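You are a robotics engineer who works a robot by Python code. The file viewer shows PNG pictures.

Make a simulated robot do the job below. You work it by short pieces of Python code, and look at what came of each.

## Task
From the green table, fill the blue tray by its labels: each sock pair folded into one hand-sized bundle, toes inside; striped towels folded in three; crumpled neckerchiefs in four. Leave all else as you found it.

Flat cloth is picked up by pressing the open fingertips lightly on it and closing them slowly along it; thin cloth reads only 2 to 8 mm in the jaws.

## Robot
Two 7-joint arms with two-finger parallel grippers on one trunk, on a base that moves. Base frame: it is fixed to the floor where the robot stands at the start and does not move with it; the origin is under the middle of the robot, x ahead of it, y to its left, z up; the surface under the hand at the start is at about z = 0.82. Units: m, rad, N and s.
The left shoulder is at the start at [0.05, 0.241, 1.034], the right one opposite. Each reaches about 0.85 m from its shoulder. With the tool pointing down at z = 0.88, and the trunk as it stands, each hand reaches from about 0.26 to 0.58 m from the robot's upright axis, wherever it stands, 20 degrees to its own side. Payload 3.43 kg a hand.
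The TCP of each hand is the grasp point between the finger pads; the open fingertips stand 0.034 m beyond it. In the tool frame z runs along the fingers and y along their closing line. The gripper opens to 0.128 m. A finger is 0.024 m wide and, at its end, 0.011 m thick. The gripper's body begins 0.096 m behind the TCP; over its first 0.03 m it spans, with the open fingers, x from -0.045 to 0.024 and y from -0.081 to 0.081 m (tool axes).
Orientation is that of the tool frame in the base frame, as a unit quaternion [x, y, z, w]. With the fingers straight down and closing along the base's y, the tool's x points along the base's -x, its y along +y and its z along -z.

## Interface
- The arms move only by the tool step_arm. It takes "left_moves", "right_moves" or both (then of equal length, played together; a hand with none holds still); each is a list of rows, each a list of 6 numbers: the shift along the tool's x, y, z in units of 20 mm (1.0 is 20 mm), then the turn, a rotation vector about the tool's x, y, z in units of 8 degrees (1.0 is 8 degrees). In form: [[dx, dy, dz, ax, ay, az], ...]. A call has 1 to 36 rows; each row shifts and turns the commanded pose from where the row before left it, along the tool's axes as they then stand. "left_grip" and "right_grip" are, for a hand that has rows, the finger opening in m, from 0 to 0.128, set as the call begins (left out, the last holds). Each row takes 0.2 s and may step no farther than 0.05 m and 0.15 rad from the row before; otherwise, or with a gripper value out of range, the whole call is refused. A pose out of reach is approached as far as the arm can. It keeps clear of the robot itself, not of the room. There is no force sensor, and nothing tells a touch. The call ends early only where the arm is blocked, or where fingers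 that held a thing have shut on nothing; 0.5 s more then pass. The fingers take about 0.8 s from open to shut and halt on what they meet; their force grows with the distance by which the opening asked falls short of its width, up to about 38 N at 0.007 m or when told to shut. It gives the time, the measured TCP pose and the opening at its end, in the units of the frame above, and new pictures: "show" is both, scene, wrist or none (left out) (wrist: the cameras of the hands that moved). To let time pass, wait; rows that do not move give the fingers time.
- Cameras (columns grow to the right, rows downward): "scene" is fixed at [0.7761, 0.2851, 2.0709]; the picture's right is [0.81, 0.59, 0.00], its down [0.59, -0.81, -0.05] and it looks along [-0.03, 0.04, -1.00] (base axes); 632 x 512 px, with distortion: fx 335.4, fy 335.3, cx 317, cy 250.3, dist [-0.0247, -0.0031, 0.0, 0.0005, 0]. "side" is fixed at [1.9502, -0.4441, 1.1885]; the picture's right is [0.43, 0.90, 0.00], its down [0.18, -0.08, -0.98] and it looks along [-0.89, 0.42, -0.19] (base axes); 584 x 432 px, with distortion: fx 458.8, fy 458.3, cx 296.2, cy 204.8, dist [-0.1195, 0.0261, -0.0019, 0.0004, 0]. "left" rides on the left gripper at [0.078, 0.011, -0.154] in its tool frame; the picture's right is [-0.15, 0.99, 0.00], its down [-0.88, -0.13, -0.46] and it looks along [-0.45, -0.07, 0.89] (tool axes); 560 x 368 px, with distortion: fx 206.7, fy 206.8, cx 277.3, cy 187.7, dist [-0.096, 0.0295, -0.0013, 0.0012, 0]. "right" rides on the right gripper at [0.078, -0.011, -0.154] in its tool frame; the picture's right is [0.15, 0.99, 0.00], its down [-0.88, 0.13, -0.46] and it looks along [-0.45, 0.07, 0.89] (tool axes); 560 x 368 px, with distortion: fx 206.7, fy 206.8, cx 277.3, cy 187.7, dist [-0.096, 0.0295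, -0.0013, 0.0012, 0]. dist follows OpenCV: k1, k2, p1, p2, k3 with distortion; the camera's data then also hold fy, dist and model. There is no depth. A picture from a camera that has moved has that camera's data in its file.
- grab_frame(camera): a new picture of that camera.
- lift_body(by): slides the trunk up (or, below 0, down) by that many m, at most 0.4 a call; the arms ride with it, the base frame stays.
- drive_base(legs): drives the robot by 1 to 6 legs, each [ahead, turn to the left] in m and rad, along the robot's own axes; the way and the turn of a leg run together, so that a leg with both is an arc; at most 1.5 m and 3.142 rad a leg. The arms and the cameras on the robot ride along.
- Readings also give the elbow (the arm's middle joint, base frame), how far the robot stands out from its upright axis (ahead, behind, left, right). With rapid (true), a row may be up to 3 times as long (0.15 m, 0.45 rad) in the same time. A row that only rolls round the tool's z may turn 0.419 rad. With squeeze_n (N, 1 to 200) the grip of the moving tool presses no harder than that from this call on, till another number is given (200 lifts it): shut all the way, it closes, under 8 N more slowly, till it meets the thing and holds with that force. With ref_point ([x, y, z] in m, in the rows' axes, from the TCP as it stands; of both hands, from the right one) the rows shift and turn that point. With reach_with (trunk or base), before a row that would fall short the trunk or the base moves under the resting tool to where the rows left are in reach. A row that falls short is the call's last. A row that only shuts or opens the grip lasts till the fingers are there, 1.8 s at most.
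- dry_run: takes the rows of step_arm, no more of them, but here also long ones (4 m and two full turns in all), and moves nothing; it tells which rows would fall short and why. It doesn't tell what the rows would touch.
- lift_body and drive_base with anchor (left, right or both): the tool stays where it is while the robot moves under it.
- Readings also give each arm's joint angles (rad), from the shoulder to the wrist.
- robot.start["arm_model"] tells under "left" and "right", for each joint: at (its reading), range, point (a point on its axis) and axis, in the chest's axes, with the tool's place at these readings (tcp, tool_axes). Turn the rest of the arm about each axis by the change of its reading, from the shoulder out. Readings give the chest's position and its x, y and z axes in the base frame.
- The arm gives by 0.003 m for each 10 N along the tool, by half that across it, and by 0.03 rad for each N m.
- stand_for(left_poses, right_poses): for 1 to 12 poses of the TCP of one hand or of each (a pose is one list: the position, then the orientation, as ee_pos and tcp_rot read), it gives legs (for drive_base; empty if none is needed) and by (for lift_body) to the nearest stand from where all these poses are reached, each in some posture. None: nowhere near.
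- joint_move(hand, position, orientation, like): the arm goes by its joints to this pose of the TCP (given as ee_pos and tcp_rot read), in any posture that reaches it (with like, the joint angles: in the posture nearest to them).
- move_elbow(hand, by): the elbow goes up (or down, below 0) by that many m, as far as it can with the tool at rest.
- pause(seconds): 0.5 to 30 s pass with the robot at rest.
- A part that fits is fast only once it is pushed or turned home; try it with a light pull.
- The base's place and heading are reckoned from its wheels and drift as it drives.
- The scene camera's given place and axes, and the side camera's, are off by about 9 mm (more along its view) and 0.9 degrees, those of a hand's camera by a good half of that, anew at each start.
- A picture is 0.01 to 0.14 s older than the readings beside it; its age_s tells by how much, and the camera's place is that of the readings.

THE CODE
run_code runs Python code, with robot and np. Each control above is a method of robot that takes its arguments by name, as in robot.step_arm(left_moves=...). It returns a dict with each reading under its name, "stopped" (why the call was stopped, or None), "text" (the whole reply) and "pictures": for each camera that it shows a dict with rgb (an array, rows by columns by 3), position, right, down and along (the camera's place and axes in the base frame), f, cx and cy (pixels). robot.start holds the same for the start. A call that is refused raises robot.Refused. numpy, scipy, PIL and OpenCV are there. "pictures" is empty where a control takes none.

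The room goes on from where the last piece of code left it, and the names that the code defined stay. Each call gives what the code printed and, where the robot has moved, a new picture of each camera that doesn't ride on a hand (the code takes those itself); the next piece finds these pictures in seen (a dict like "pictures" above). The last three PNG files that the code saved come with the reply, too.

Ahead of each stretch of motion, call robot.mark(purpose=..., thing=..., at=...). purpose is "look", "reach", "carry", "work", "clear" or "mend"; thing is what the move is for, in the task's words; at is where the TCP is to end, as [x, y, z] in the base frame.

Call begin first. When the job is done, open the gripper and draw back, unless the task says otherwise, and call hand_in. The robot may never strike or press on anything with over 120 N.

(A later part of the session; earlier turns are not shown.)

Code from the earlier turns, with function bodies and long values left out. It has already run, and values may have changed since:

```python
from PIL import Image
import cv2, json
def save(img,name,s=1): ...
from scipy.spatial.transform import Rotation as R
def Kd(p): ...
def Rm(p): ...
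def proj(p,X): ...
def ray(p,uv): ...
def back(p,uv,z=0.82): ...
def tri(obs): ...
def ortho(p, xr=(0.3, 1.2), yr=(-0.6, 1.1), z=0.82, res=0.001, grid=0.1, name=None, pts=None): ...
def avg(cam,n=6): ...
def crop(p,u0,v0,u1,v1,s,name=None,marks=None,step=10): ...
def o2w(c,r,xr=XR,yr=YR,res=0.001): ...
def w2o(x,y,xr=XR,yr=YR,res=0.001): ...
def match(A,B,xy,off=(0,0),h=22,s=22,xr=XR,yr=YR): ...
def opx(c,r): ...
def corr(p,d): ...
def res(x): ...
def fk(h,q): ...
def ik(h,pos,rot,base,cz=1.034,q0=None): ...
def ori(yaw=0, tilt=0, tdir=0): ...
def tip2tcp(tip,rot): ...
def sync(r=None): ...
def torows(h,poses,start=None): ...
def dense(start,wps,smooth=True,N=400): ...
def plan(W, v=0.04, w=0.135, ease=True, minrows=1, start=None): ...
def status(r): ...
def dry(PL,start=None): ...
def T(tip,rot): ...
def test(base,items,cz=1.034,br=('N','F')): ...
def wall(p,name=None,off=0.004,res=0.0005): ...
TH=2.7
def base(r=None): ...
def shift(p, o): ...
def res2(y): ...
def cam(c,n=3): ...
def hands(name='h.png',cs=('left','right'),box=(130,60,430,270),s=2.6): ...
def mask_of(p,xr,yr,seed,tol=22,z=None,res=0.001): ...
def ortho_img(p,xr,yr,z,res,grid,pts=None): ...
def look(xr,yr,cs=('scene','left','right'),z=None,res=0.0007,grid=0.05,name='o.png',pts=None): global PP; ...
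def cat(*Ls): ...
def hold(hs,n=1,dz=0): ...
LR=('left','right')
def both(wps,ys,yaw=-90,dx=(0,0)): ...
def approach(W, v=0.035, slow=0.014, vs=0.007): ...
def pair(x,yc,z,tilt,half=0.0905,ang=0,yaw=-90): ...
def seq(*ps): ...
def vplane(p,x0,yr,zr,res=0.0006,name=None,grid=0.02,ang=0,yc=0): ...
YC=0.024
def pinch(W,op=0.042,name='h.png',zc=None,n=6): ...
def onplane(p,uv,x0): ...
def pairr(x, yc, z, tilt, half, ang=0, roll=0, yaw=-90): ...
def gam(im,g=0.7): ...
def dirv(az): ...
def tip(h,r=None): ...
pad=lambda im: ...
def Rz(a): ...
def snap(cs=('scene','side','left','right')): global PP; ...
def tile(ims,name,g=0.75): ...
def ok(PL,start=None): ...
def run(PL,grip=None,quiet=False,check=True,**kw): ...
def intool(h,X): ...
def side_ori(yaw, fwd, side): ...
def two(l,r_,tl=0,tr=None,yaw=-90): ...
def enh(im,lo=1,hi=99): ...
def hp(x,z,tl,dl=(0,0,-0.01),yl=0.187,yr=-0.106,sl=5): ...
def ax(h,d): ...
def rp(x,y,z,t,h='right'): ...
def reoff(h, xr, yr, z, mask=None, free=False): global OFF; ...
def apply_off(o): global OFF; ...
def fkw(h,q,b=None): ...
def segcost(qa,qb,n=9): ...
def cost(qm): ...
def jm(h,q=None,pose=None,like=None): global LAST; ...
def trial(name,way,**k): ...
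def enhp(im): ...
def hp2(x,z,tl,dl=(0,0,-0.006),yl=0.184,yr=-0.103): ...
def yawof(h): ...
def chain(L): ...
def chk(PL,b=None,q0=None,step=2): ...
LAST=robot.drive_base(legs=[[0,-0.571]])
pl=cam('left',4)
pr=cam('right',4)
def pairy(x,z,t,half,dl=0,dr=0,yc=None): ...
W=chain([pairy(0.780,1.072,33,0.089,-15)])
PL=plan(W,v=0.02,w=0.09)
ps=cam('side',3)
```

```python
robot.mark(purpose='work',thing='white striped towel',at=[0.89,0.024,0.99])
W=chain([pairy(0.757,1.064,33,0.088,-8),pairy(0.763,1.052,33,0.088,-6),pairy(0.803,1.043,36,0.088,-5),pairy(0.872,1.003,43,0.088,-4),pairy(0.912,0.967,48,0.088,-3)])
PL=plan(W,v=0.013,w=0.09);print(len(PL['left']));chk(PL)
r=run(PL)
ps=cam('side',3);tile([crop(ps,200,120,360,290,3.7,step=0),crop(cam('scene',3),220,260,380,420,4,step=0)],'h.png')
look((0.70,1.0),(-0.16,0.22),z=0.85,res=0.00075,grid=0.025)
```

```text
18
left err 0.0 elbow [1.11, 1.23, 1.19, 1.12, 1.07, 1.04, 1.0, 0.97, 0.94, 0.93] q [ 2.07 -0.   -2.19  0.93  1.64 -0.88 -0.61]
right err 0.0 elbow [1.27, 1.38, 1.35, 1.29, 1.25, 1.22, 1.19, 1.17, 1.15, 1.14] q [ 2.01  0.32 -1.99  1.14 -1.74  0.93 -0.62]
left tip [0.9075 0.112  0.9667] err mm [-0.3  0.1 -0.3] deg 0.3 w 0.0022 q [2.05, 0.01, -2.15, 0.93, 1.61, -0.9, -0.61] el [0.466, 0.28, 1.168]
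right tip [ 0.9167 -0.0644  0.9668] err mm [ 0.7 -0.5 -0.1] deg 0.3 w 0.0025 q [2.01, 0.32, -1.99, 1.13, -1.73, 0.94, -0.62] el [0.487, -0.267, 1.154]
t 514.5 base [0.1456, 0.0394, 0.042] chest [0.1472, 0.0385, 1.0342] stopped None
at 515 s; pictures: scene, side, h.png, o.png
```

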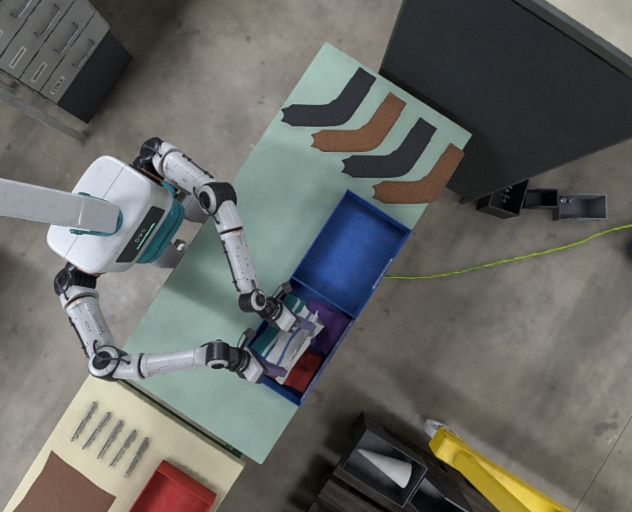

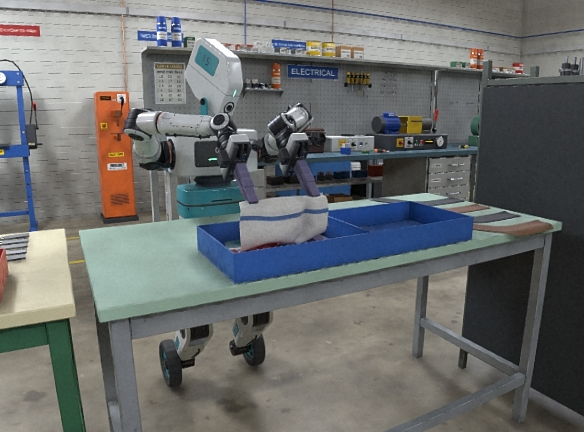

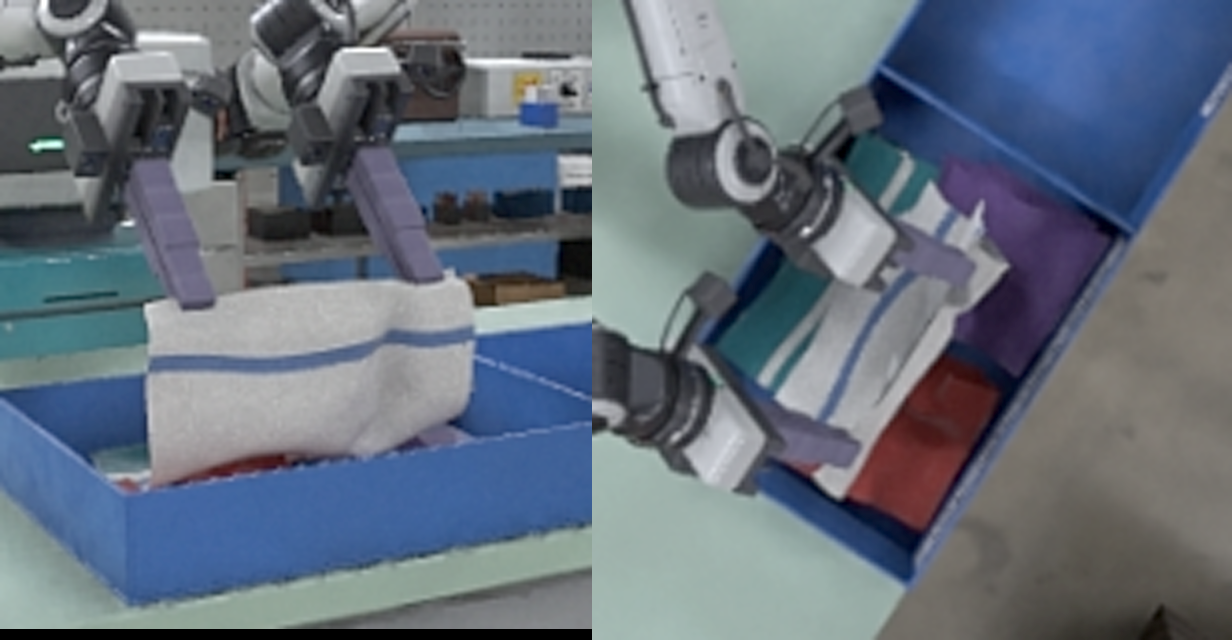

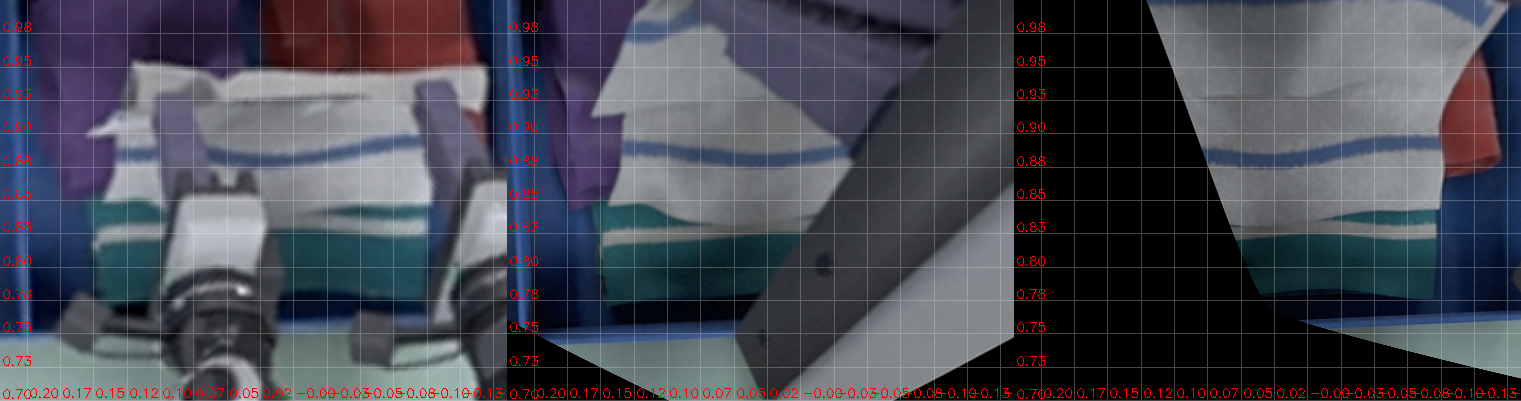

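```python
robot.mark(purpose='mend',thing='white striped towel',at=[0.73,0.024,1.075])
W=chain([pairy(0.865,1.025,41,0.088,-3),pairy(0.81,1.064,35,0.088,-3),pairy(0.762,1.064,32,0.088,-3),pairy(0.746,1.043,31,0.088,-3)])
PL=plan(W,v=0.018,w=0.09);print(len(PL['left']));chk(PL)
r=run(PL)
ps=cam('side',3);tile([crop(ps,200,120,360,290,3.7,step=0),crop(cam('scene',3),220,260,380,420,4,step=0)],'h.png')
look((0.70,0.92),(-0.16,0.20),z=0.842,res=0.0007,grid=0.025)
```

```text
14
left err 0.0 elbow [0.93, 0.92, 0.92, 0.93, 0.97, 1.11, 1.25, 1.28] q [ 2.36  0.19 -1.97  1.28  1.91 -1.31 -0.62]
right err 0.0 elbow [1.14, 1.13, 1.13, 1.13, 1.16, 1.28, 1.4, 1.43] q [ 2.29  0.45 -1.85  1.43 -1.39  1.4  -0.63]
left tip [0.7424 0.1122 1.043 ] err mm [0.5 0.4 0.1] deg 0.2 w 0.0022 q [2.35, 0.19, -1.97, 1.28, 1.91, -1.31, -0.62] el [0.407, 0.333, 1.247]
right tip [ 0.7507 -0.0641  1.0426] err mm [ 0.5 -0.2 -0.4] deg 0.1 w 0.0025 q [2.28, 0.45, -1.85, 1.43, -1.39, 1.39, -0.63] el [0.435, -0.307, 1.219]
t 518.3 base [0.1456, 0.0393, 0.042] chest [0.1471, 0.0383, 1.0351] stopped None
at 519 s; pictures: scene, side, h.png, o.png
```

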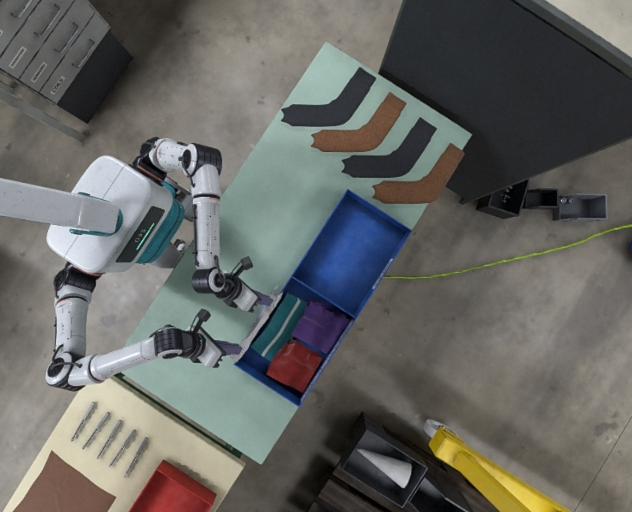

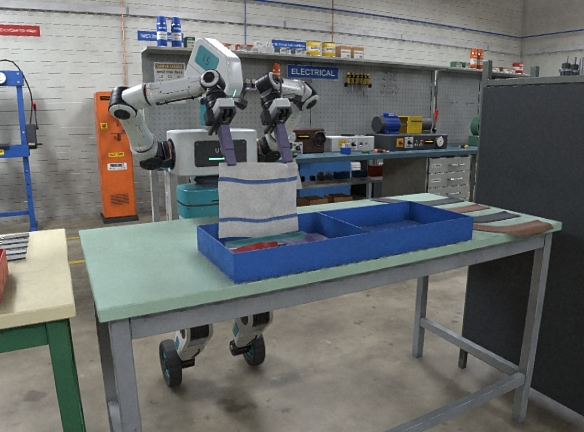

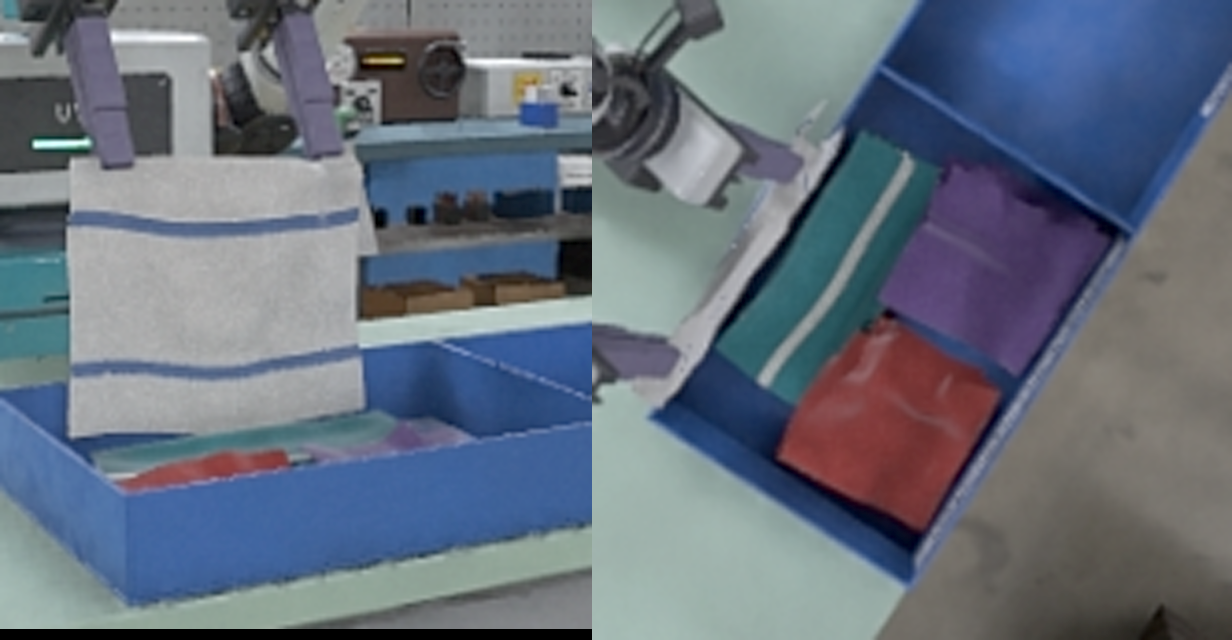

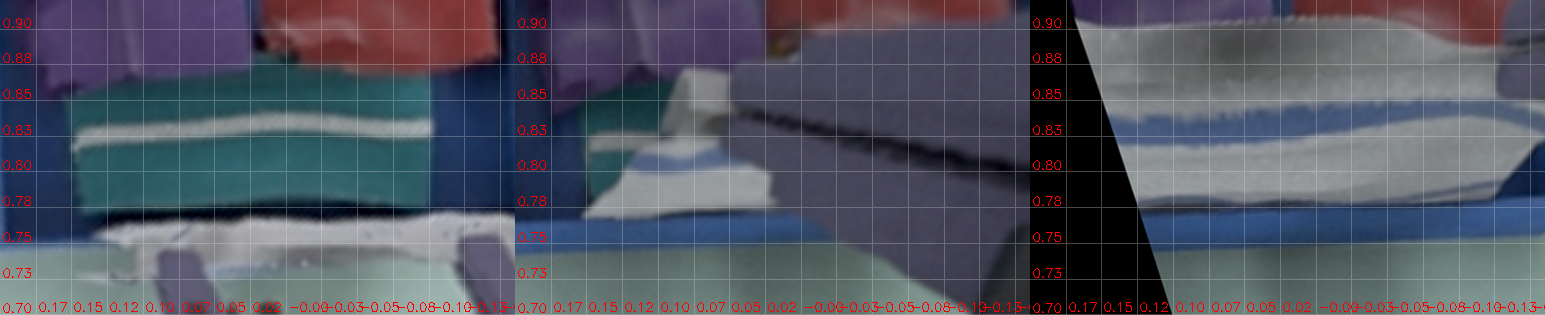

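```python
robot.mark(purpose='work',thing='white striped towel',at=[0.86,0.024,0.97])
W=chain([pairy(0.768,1.035,31,0.088,-3),pairy(0.789,1.019,32,0.088,-3),pairy(0.825,0.989,34,0.088,-3),pairy(0.880,0.941,36,0.088,-3)])
PL=plan(W,v=0.012,w=0.09);print(len(PL['left']))
r=run(PL)
ps=cam('side',3);tile([crop(ps,200,120,360,290,3.7,step=0),crop(cam('scene',3),220,260,380,420,4,step=0)],'h.png')
look((0.70,1.0),(-0.16,0.22),z=0.85,res=0.00075,grid=0.025)
```

```text
16
left tip [0.876  0.1118 0.9409] err mm [ 0.3 -0.2 -0. ] deg 0.5 w 0.0022 q [2.0, -0.0, -2.04, 0.82, 1.75, -1.1, -0.8] el [0.472, 0.276, 1.154]
right tip [ 0.8844 -0.0643  0.9413] err mm [ 0.3 -0.5  0.3] deg 0.2 w 0.0025 q [1.99, 0.29, -1.94, 1.05, -1.54, 1.1, -0.78] el [0.491, -0.259, 1.151]
t 522.4 base [0.1456, 0.0393, 0.042] chest [0.1471, 0.0383, 1.0349] stopped None
at 523 s; pictures: scene, side, h.png, o.png
```

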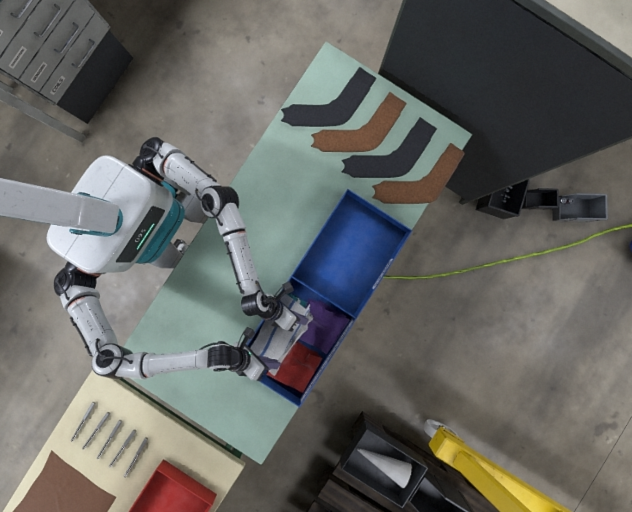

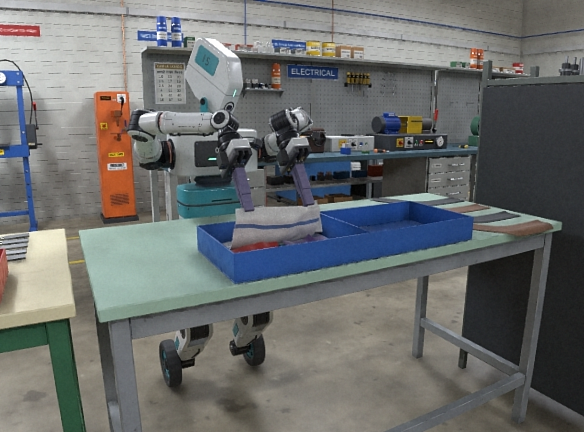

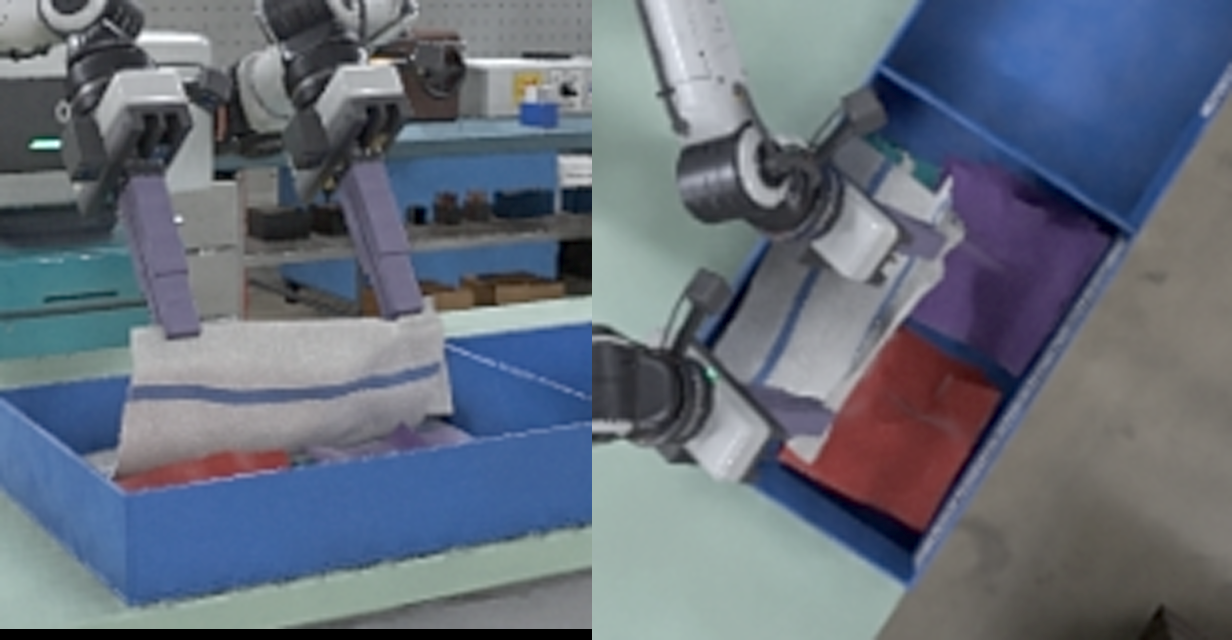

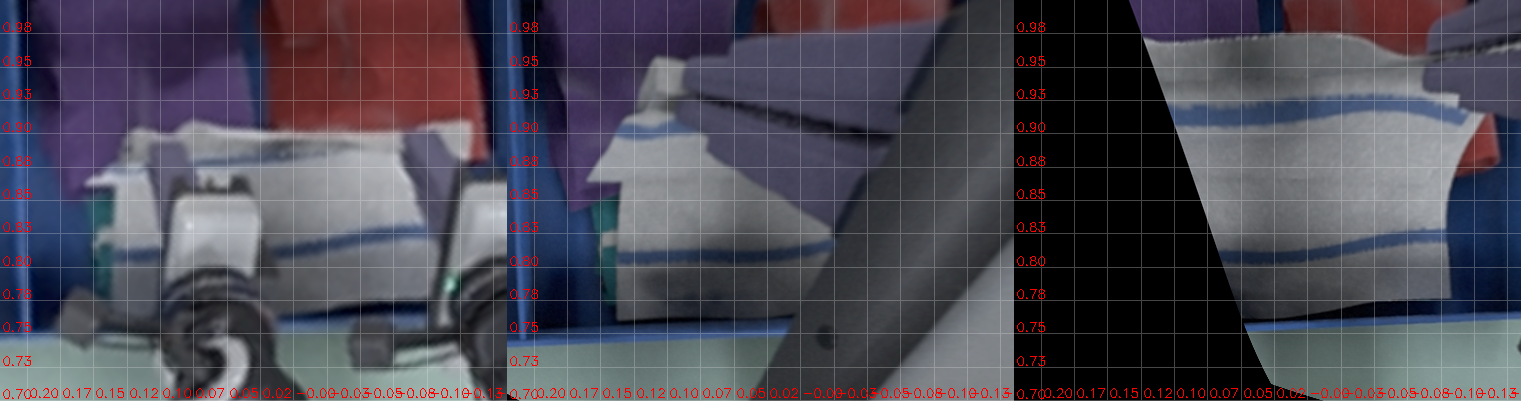

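```python
robot.mark(purpose='work',thing='white striped towel',at=[0.786,0.024,0.905])
W=chain([pairy(0.868,0.935,34,0.088,-3),pairy(0.852,0.922,31,0.088,-2),pairy(0.820,0.892,25,0.088,-1),pairy(0.797,0.873,20,0.088,0)])
PL=plan(W,v=0.011,w=0.07);print(len(PL['left']))
r=run(PL)
ps=cam('side',3);tile([crop(ps,200,150,360,290,4.3,step=0),crop(cam('scene',3),220,260,380,420,4,step=0)],'h.png')
hands('g.png')
look((0.70,1.0),(-0.16,0.22),z=0.86,res=0.00075,grid=0.025)
```

```text
10
left tip [0.7923 0.1116 0.8729] err mm [-0.4 -0.3 -0. ] deg 0.2 w 0.0022 q [1.99, 0.08, -2.06, 1.02, 1.9, -1.21, -0.7] el [0.472, 0.301, 1.154]
right tip [ 0.8015 -0.0647  0.8729] err mm [ 0.4 -0.6 -0. ] deg 0.2 w 0.0025 q [1.95, 0.35, -1.93, 1.2, -1.41, 1.26, -0.75] el [0.492, -0.275, 1.139]
t 525.5 base [0.1456, 0.0393, 0.042] chest [0.1471, 0.0384, 1.0353] stopped None
at 526 s; pictures: scene, side, h.png, g.png, o.png
```

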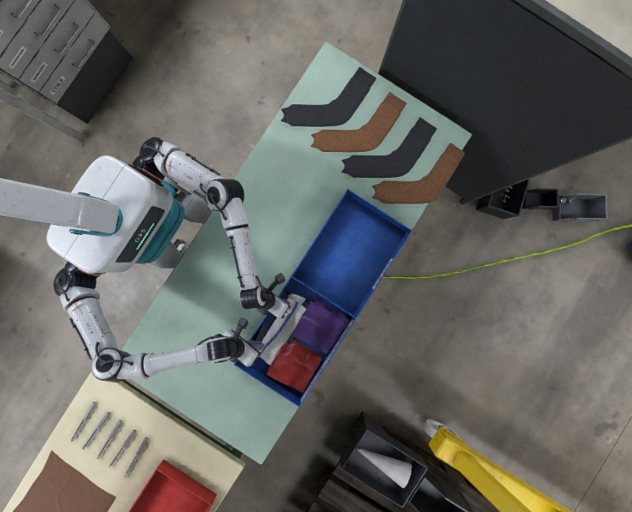

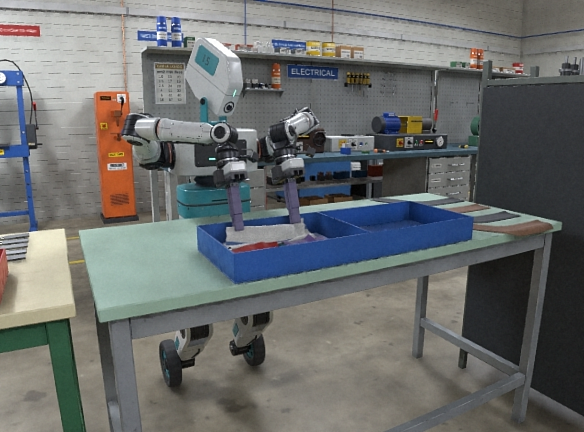

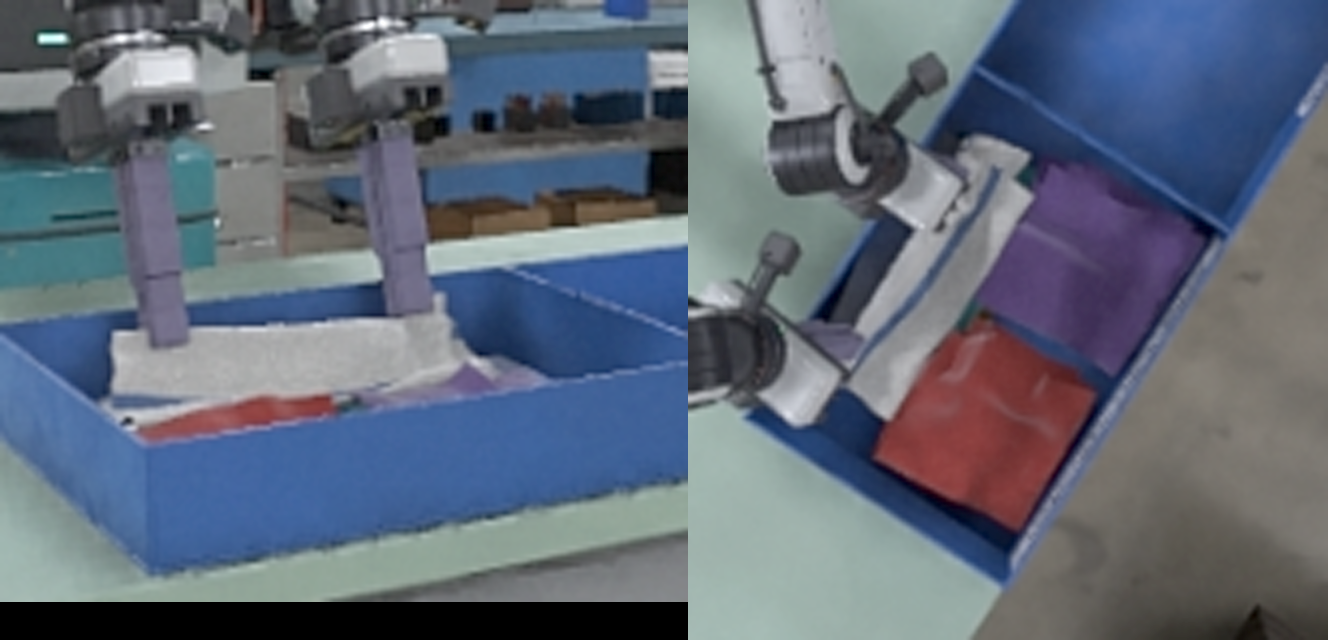

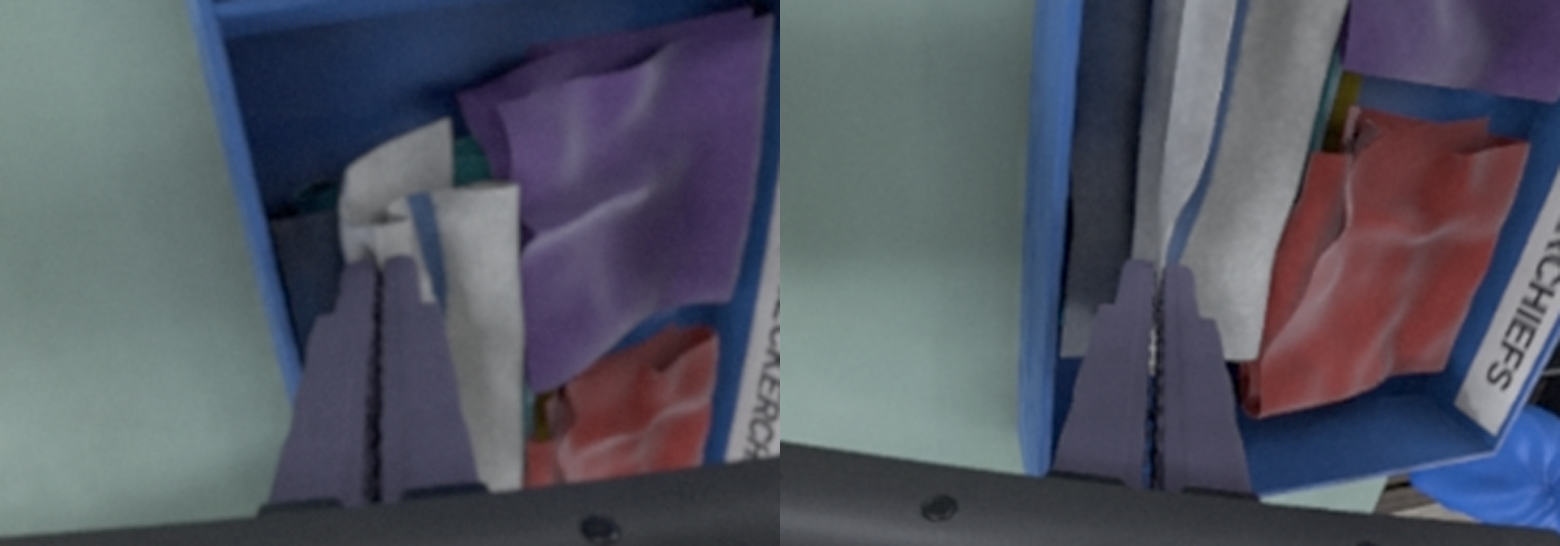

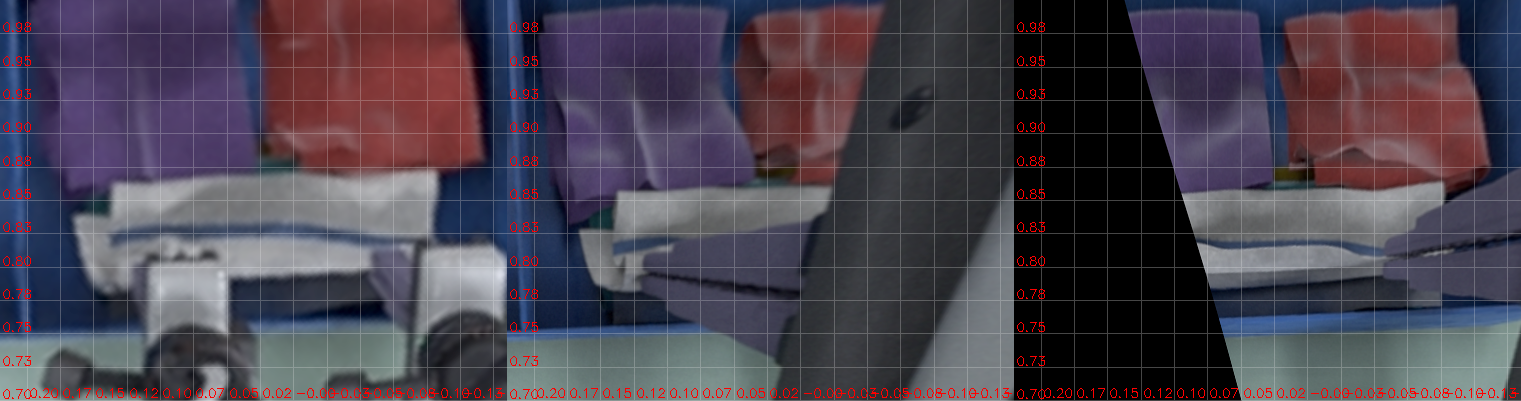

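```python
robot.mark(purpose='work',thing='white striped towel',at=[0.782,0.024,0.90])
r=run(plan(chain([pairy(0.789,0.867,15,0.088,0)]),v=0.008),quiet=True)
robot.mark(purpose='clear',thing='white striped towel',at=[0.74,0.024,0.97])
A=hold(LR,4)
B=plan(chain([pairy(0.787,0.882,15,0.088),pairy(0.778,0.896,15,0.088),pairy(0.755,0.935,15,0.088)]),v=0.012)
r=run(cat(A,B),grip={'left':0.02,'right':0.02},squeeze_n=200)
ps=cam('side',3);tile([crop(ps,200,150,360,290,4.3,step=0),crop(cam('scene',3),220,260,380,420,4,step=0)],'h.png')
hands('g.png')
look((0.70,1.0),(-0.16,0.22),z=0.858,res=0.00075,grid=0.025)
```

```text
left tip [0.7504 0.1124 0.9352] err mm [-0.3  0.6  0.3] deg 0.3 w 0.0203 q [2.1, 0.1, -1.98, 1.04, 2.0, -1.39, -0.73] el [0.456, 0.308, 1.185]
right tip [ 0.7593 -0.0638  0.9358] err mm [0.1 0.  0.8] deg 0.2 w 0.0205 q [2.07, 0.36, -1.89, 1.21, -1.27, 1.44, -0.77] el [0.476, -0.278, 1.172]
t 530.1 base [0.1456, 0.0393, 0.042] chest [0.1471, 0.0383, 1.0353] stopped None
at 530 s; pictures: scene, side, h.png, g.png, o.png
```

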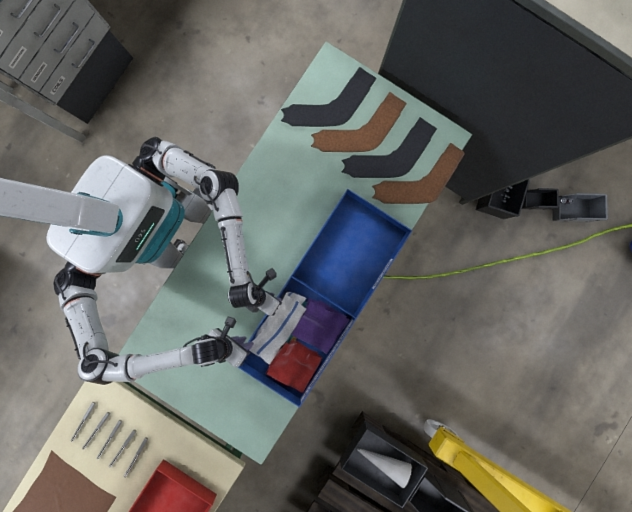

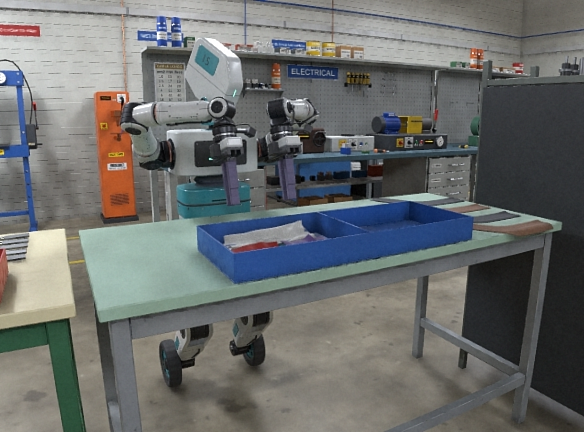

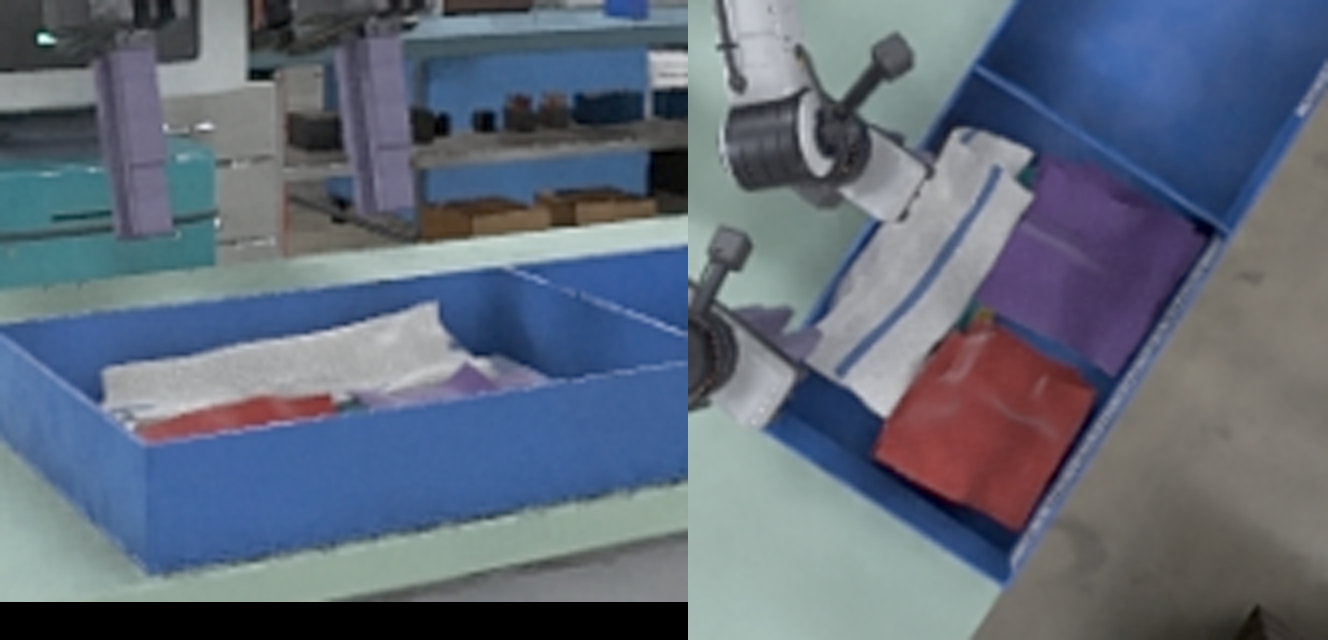

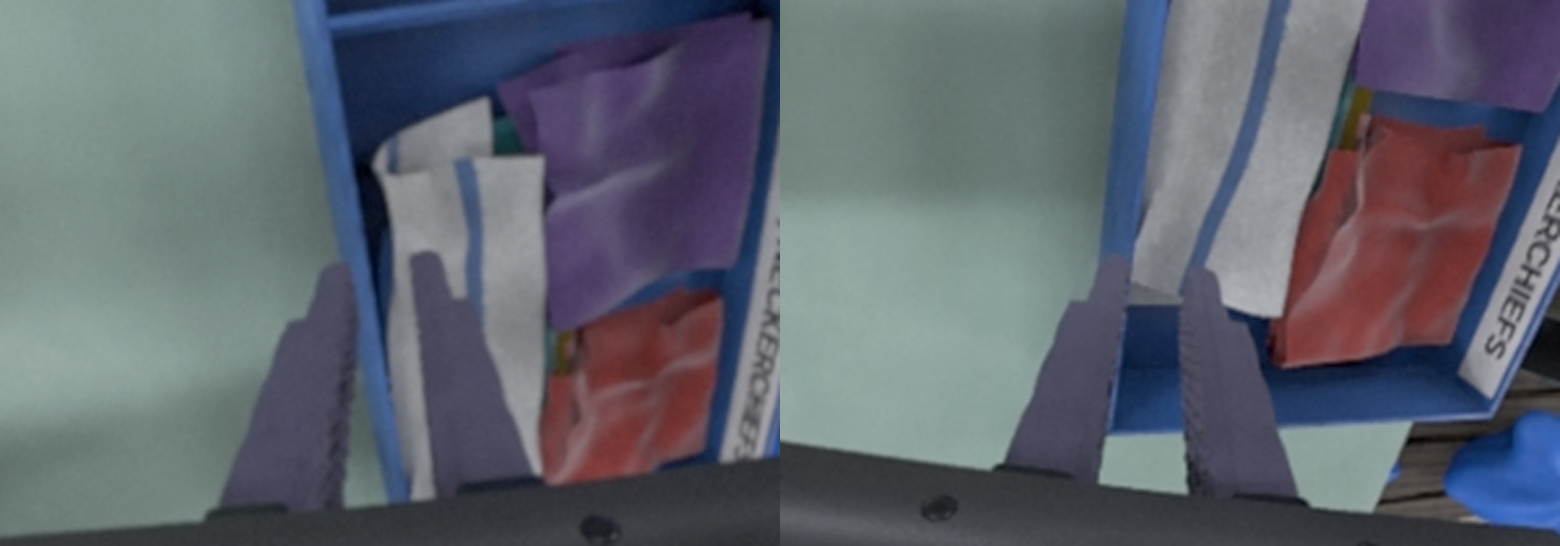

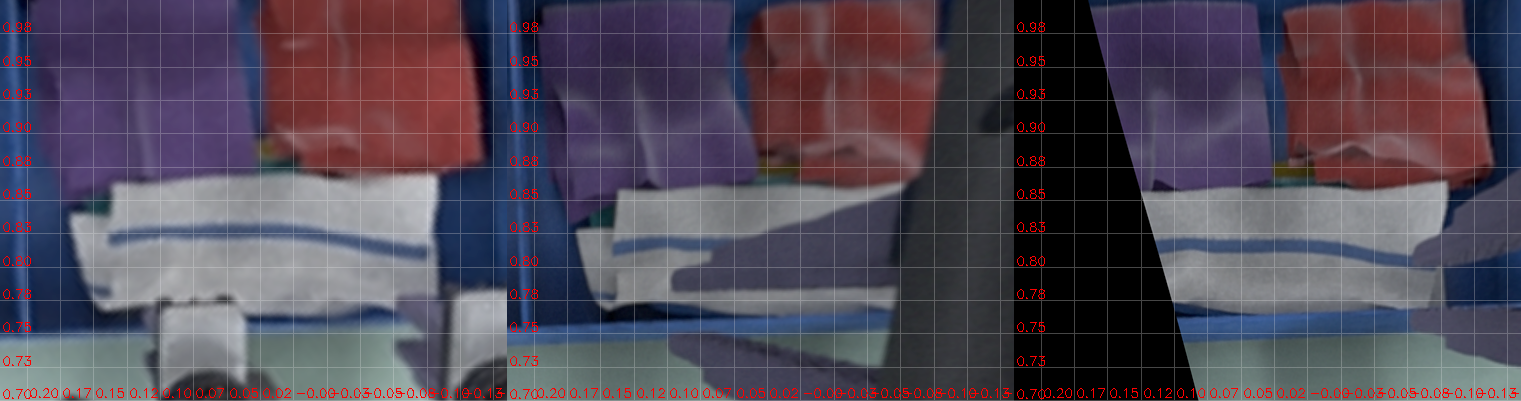

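```python
ps=cam('side',5)
im=vplane(ps,0.772,(-0.15,0.22),(0.82,0.93),res=0.00025,name='a.png',grid=0.02)
pl=cam('left',4);pr=cam('right',4)
tile([crop(pl,240,70,380,260,4.2,step=0),crop(pr,220,0,400,200,4,step=0)],'b.png')
```

```text
at 530 s; pictures: a.png, b.png
```

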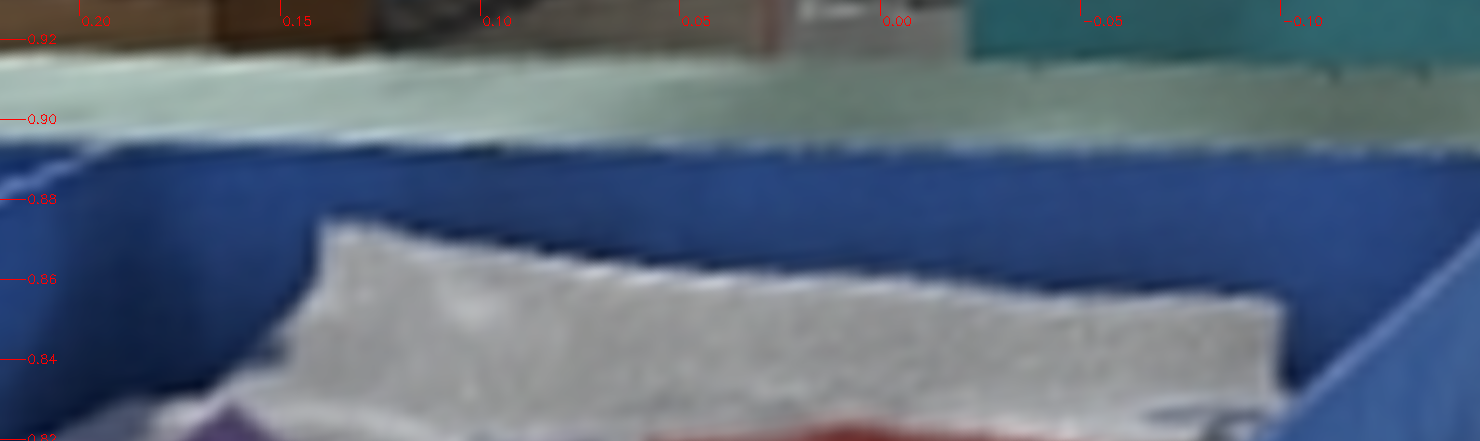

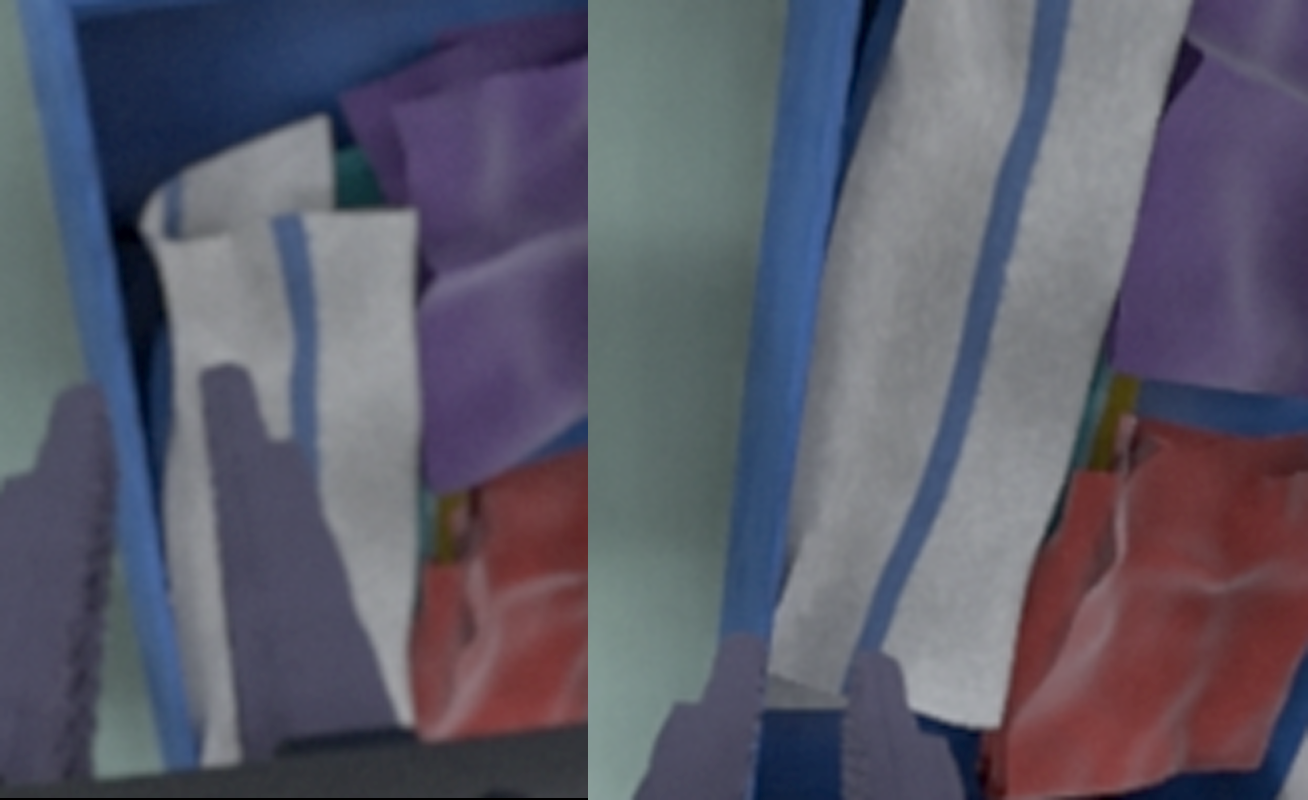

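```python
psc=cam('scene',8);psd=cam('side',4)
Image.fromarray(ortho_img(psc,(0.30,1.08),(0.58,1.10),0.822,0.0005,0.05)).save('a.png')
# partition
for uv in ([403,1],[392,38],[381,73],[467,203],[550,173],[631,144]):
    print(uv,[np.round(back(psc,np.array([uv],float),z)[0][:2],3).tolist() for z in (0,0.82,1.2,1.45)])
tile([crop(psd,440,40,584,432,2.2,step=20),crop(psc,360,0,632,260,3,step=20)],'b.png')
```

```text
[403, 1] [[0.282, 2.025], [0.477, 1.344], [0.567, 1.028], [0.626, 0.821]]
[392, 38] [[0.367, 1.772], [0.529, 1.19], [0.604, 0.92], [0.653, 0.743]]
[381, 73] [[0.443, 1.536], [0.575, 1.046], [0.636, 0.819], [0.676, 0.67]]
[467, 203] [[1.371, 1.163], [1.139, 0.819], [1.032, 0.66], [0.961, 0.556]]
[550, 173] [[1.707, 1.644], [1.343, 1.112], [1.175, 0.866], [1.064, 0.703]]
[631, 144] [[2.053, 2.138], [1.554, 1.413], [1.323, 1.077], [1.171, 0.855]]
at 530 s; pictures: a.png, b.png
```

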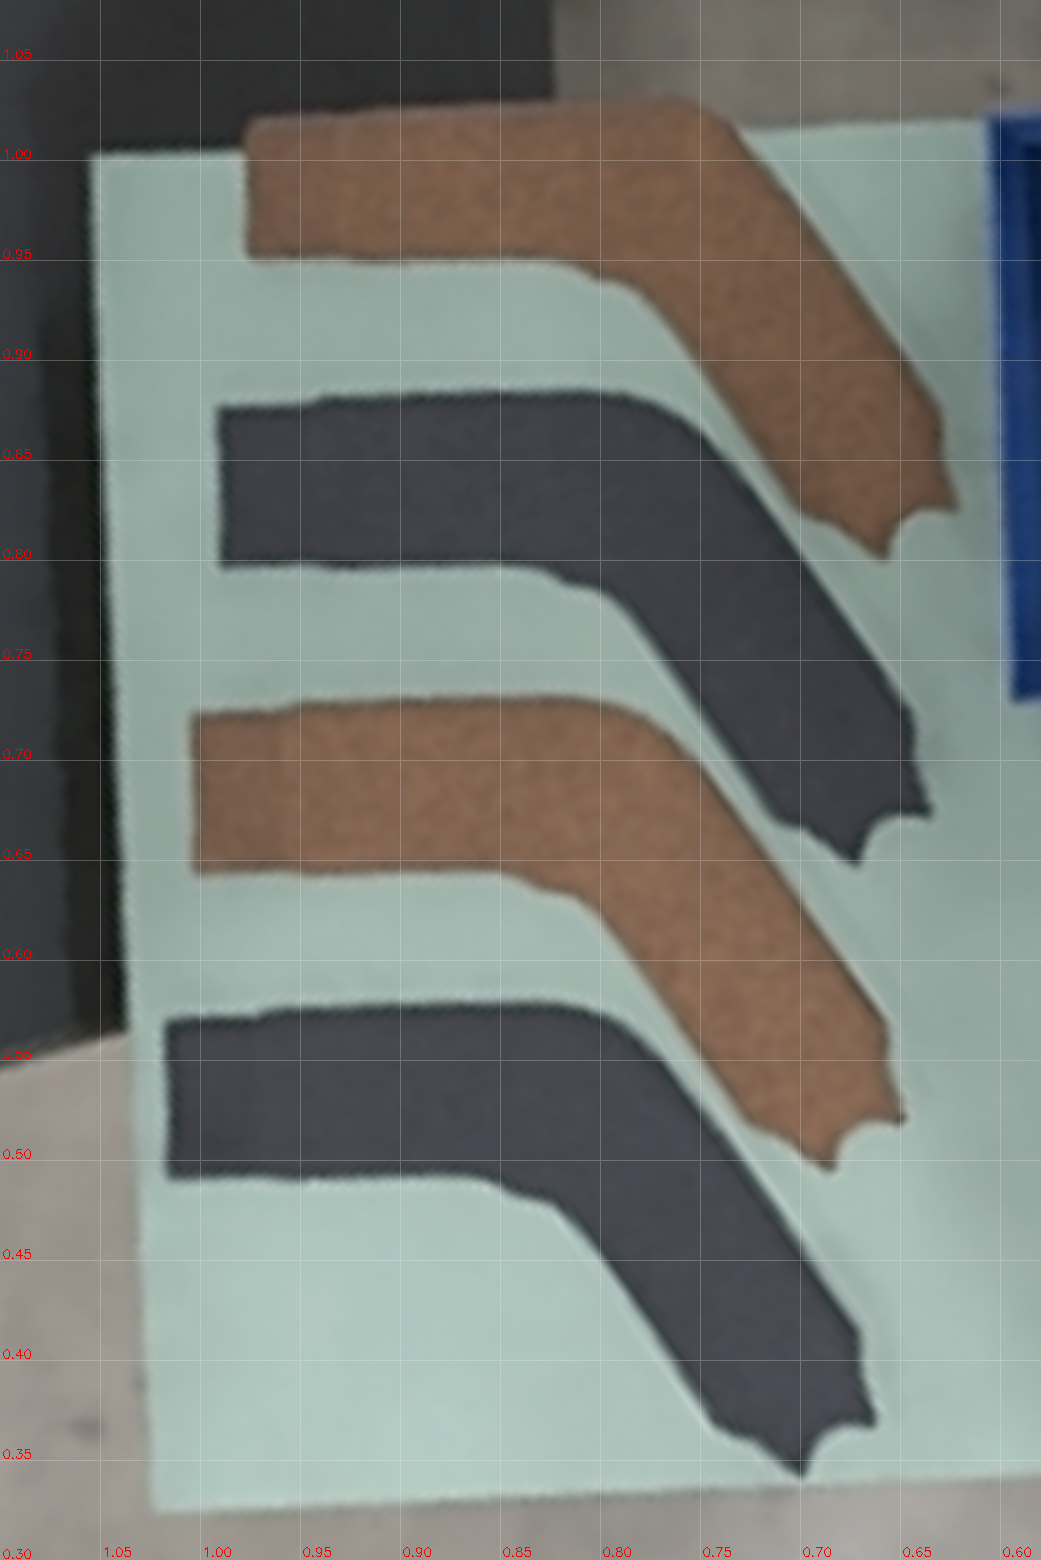

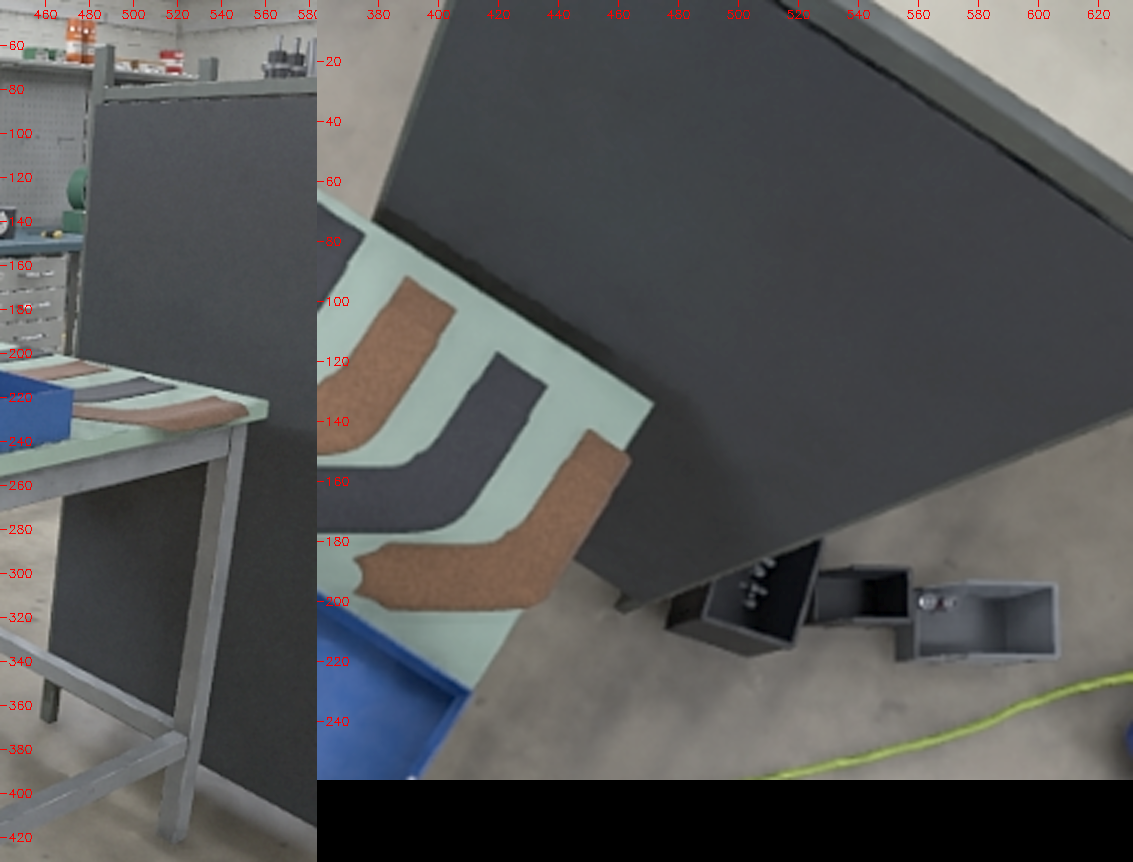

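```python
print(LAST['text'][-1500:])
# vertical edge of the panel from two cameras
def rayxy(p,uv):
    a=back(p,np.array([uv],float),0.0)[0];return p['position'][:2],a[:2]-p['position'][:2]
o1,d1=rayxy(psc,[392,38]);o2,d2=rayxy(psd,[461,366])
t=np.linalg.solve(np.c_[d1,-d2],o2-o1);print('panel edge',o1+t[0]*d1,'foot',back(psd,np.array([[461,368.]]),0.0))
print('far-left leg foot',back(psd,np.array([[519,421.]]),0.0))
print('wheels',back(psd,np.array([[171,387.],[254,368]]),0.0))
# overlay guesses of the near-left leg in the side picture
im=crop(psd,330,150,584,432,4,step=20)
for (x,y) in ((0.36,0.98),(0.96,1.015)):
    for z in np.arange(0,0.8,0.1):
        u,v=proj(psd,np.array([[x,y,z]]))[0];cv2.circle(im,(int((u-330+.5)*4),int((v-150+.5)*4)),3,(255,0,255),-1)
Image.fromarray(gam(im,0.75)).save('a.png')
```

```text
clock: 530.1
left_ee_pos: [0.7418, 0.1121, 0.9681]
left_tcp_rot: [0.685, 0.717, 0.092, 0.089]
left_width: 0.0203
left_joint angles: [2.101, 0.105, -1.983, 1.04, 2.005, -1.393, -0.731]
left_elbow: [0.456, 0.308, 1.185]
right_ee_pos: [0.7505, -0.0643, 0.9686]
right_tcp_rot: [0.684, 0.717, 0.096, 0.089]
right_width: 0.0205
right_joint angles: [2.072, 0.356, -1.89, 1.21, -1.274, 1.435, -0.773]
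right_elbow: [0.476, -0.278, 1.172]
left joints allow a turn about the tool's z of: [2.269, -3.84]
right joints allow a turn about the tool's z of: [4.014, -2.269]
trunk travel left (down, up): [-0.206, 0.195]
robot x, y, heading: [0.1456, 0.0393, 0.042]
stands out: [0.64, 0.28, 0.33, 0.4]
chest position: [0.1471, 0.0383, 1.0353]
chest axes: [[0.9989, 0.0471, 0.0], [-0.0471, 0.9989, 0.0], [0.0, 0.0, 1.0]]
panel edge [0.54572113 1.12887551] foot [[0.57417828 1.098318   0.        ]]
far-left leg foot [[0.98298586 1.00764497 0.        ]]
wheels [[ 0.11544866 -0.1720393   0.        ]
 [ 0.12047872  0.22118222  0.        ]]
at 530 s; pictures: a.png
```

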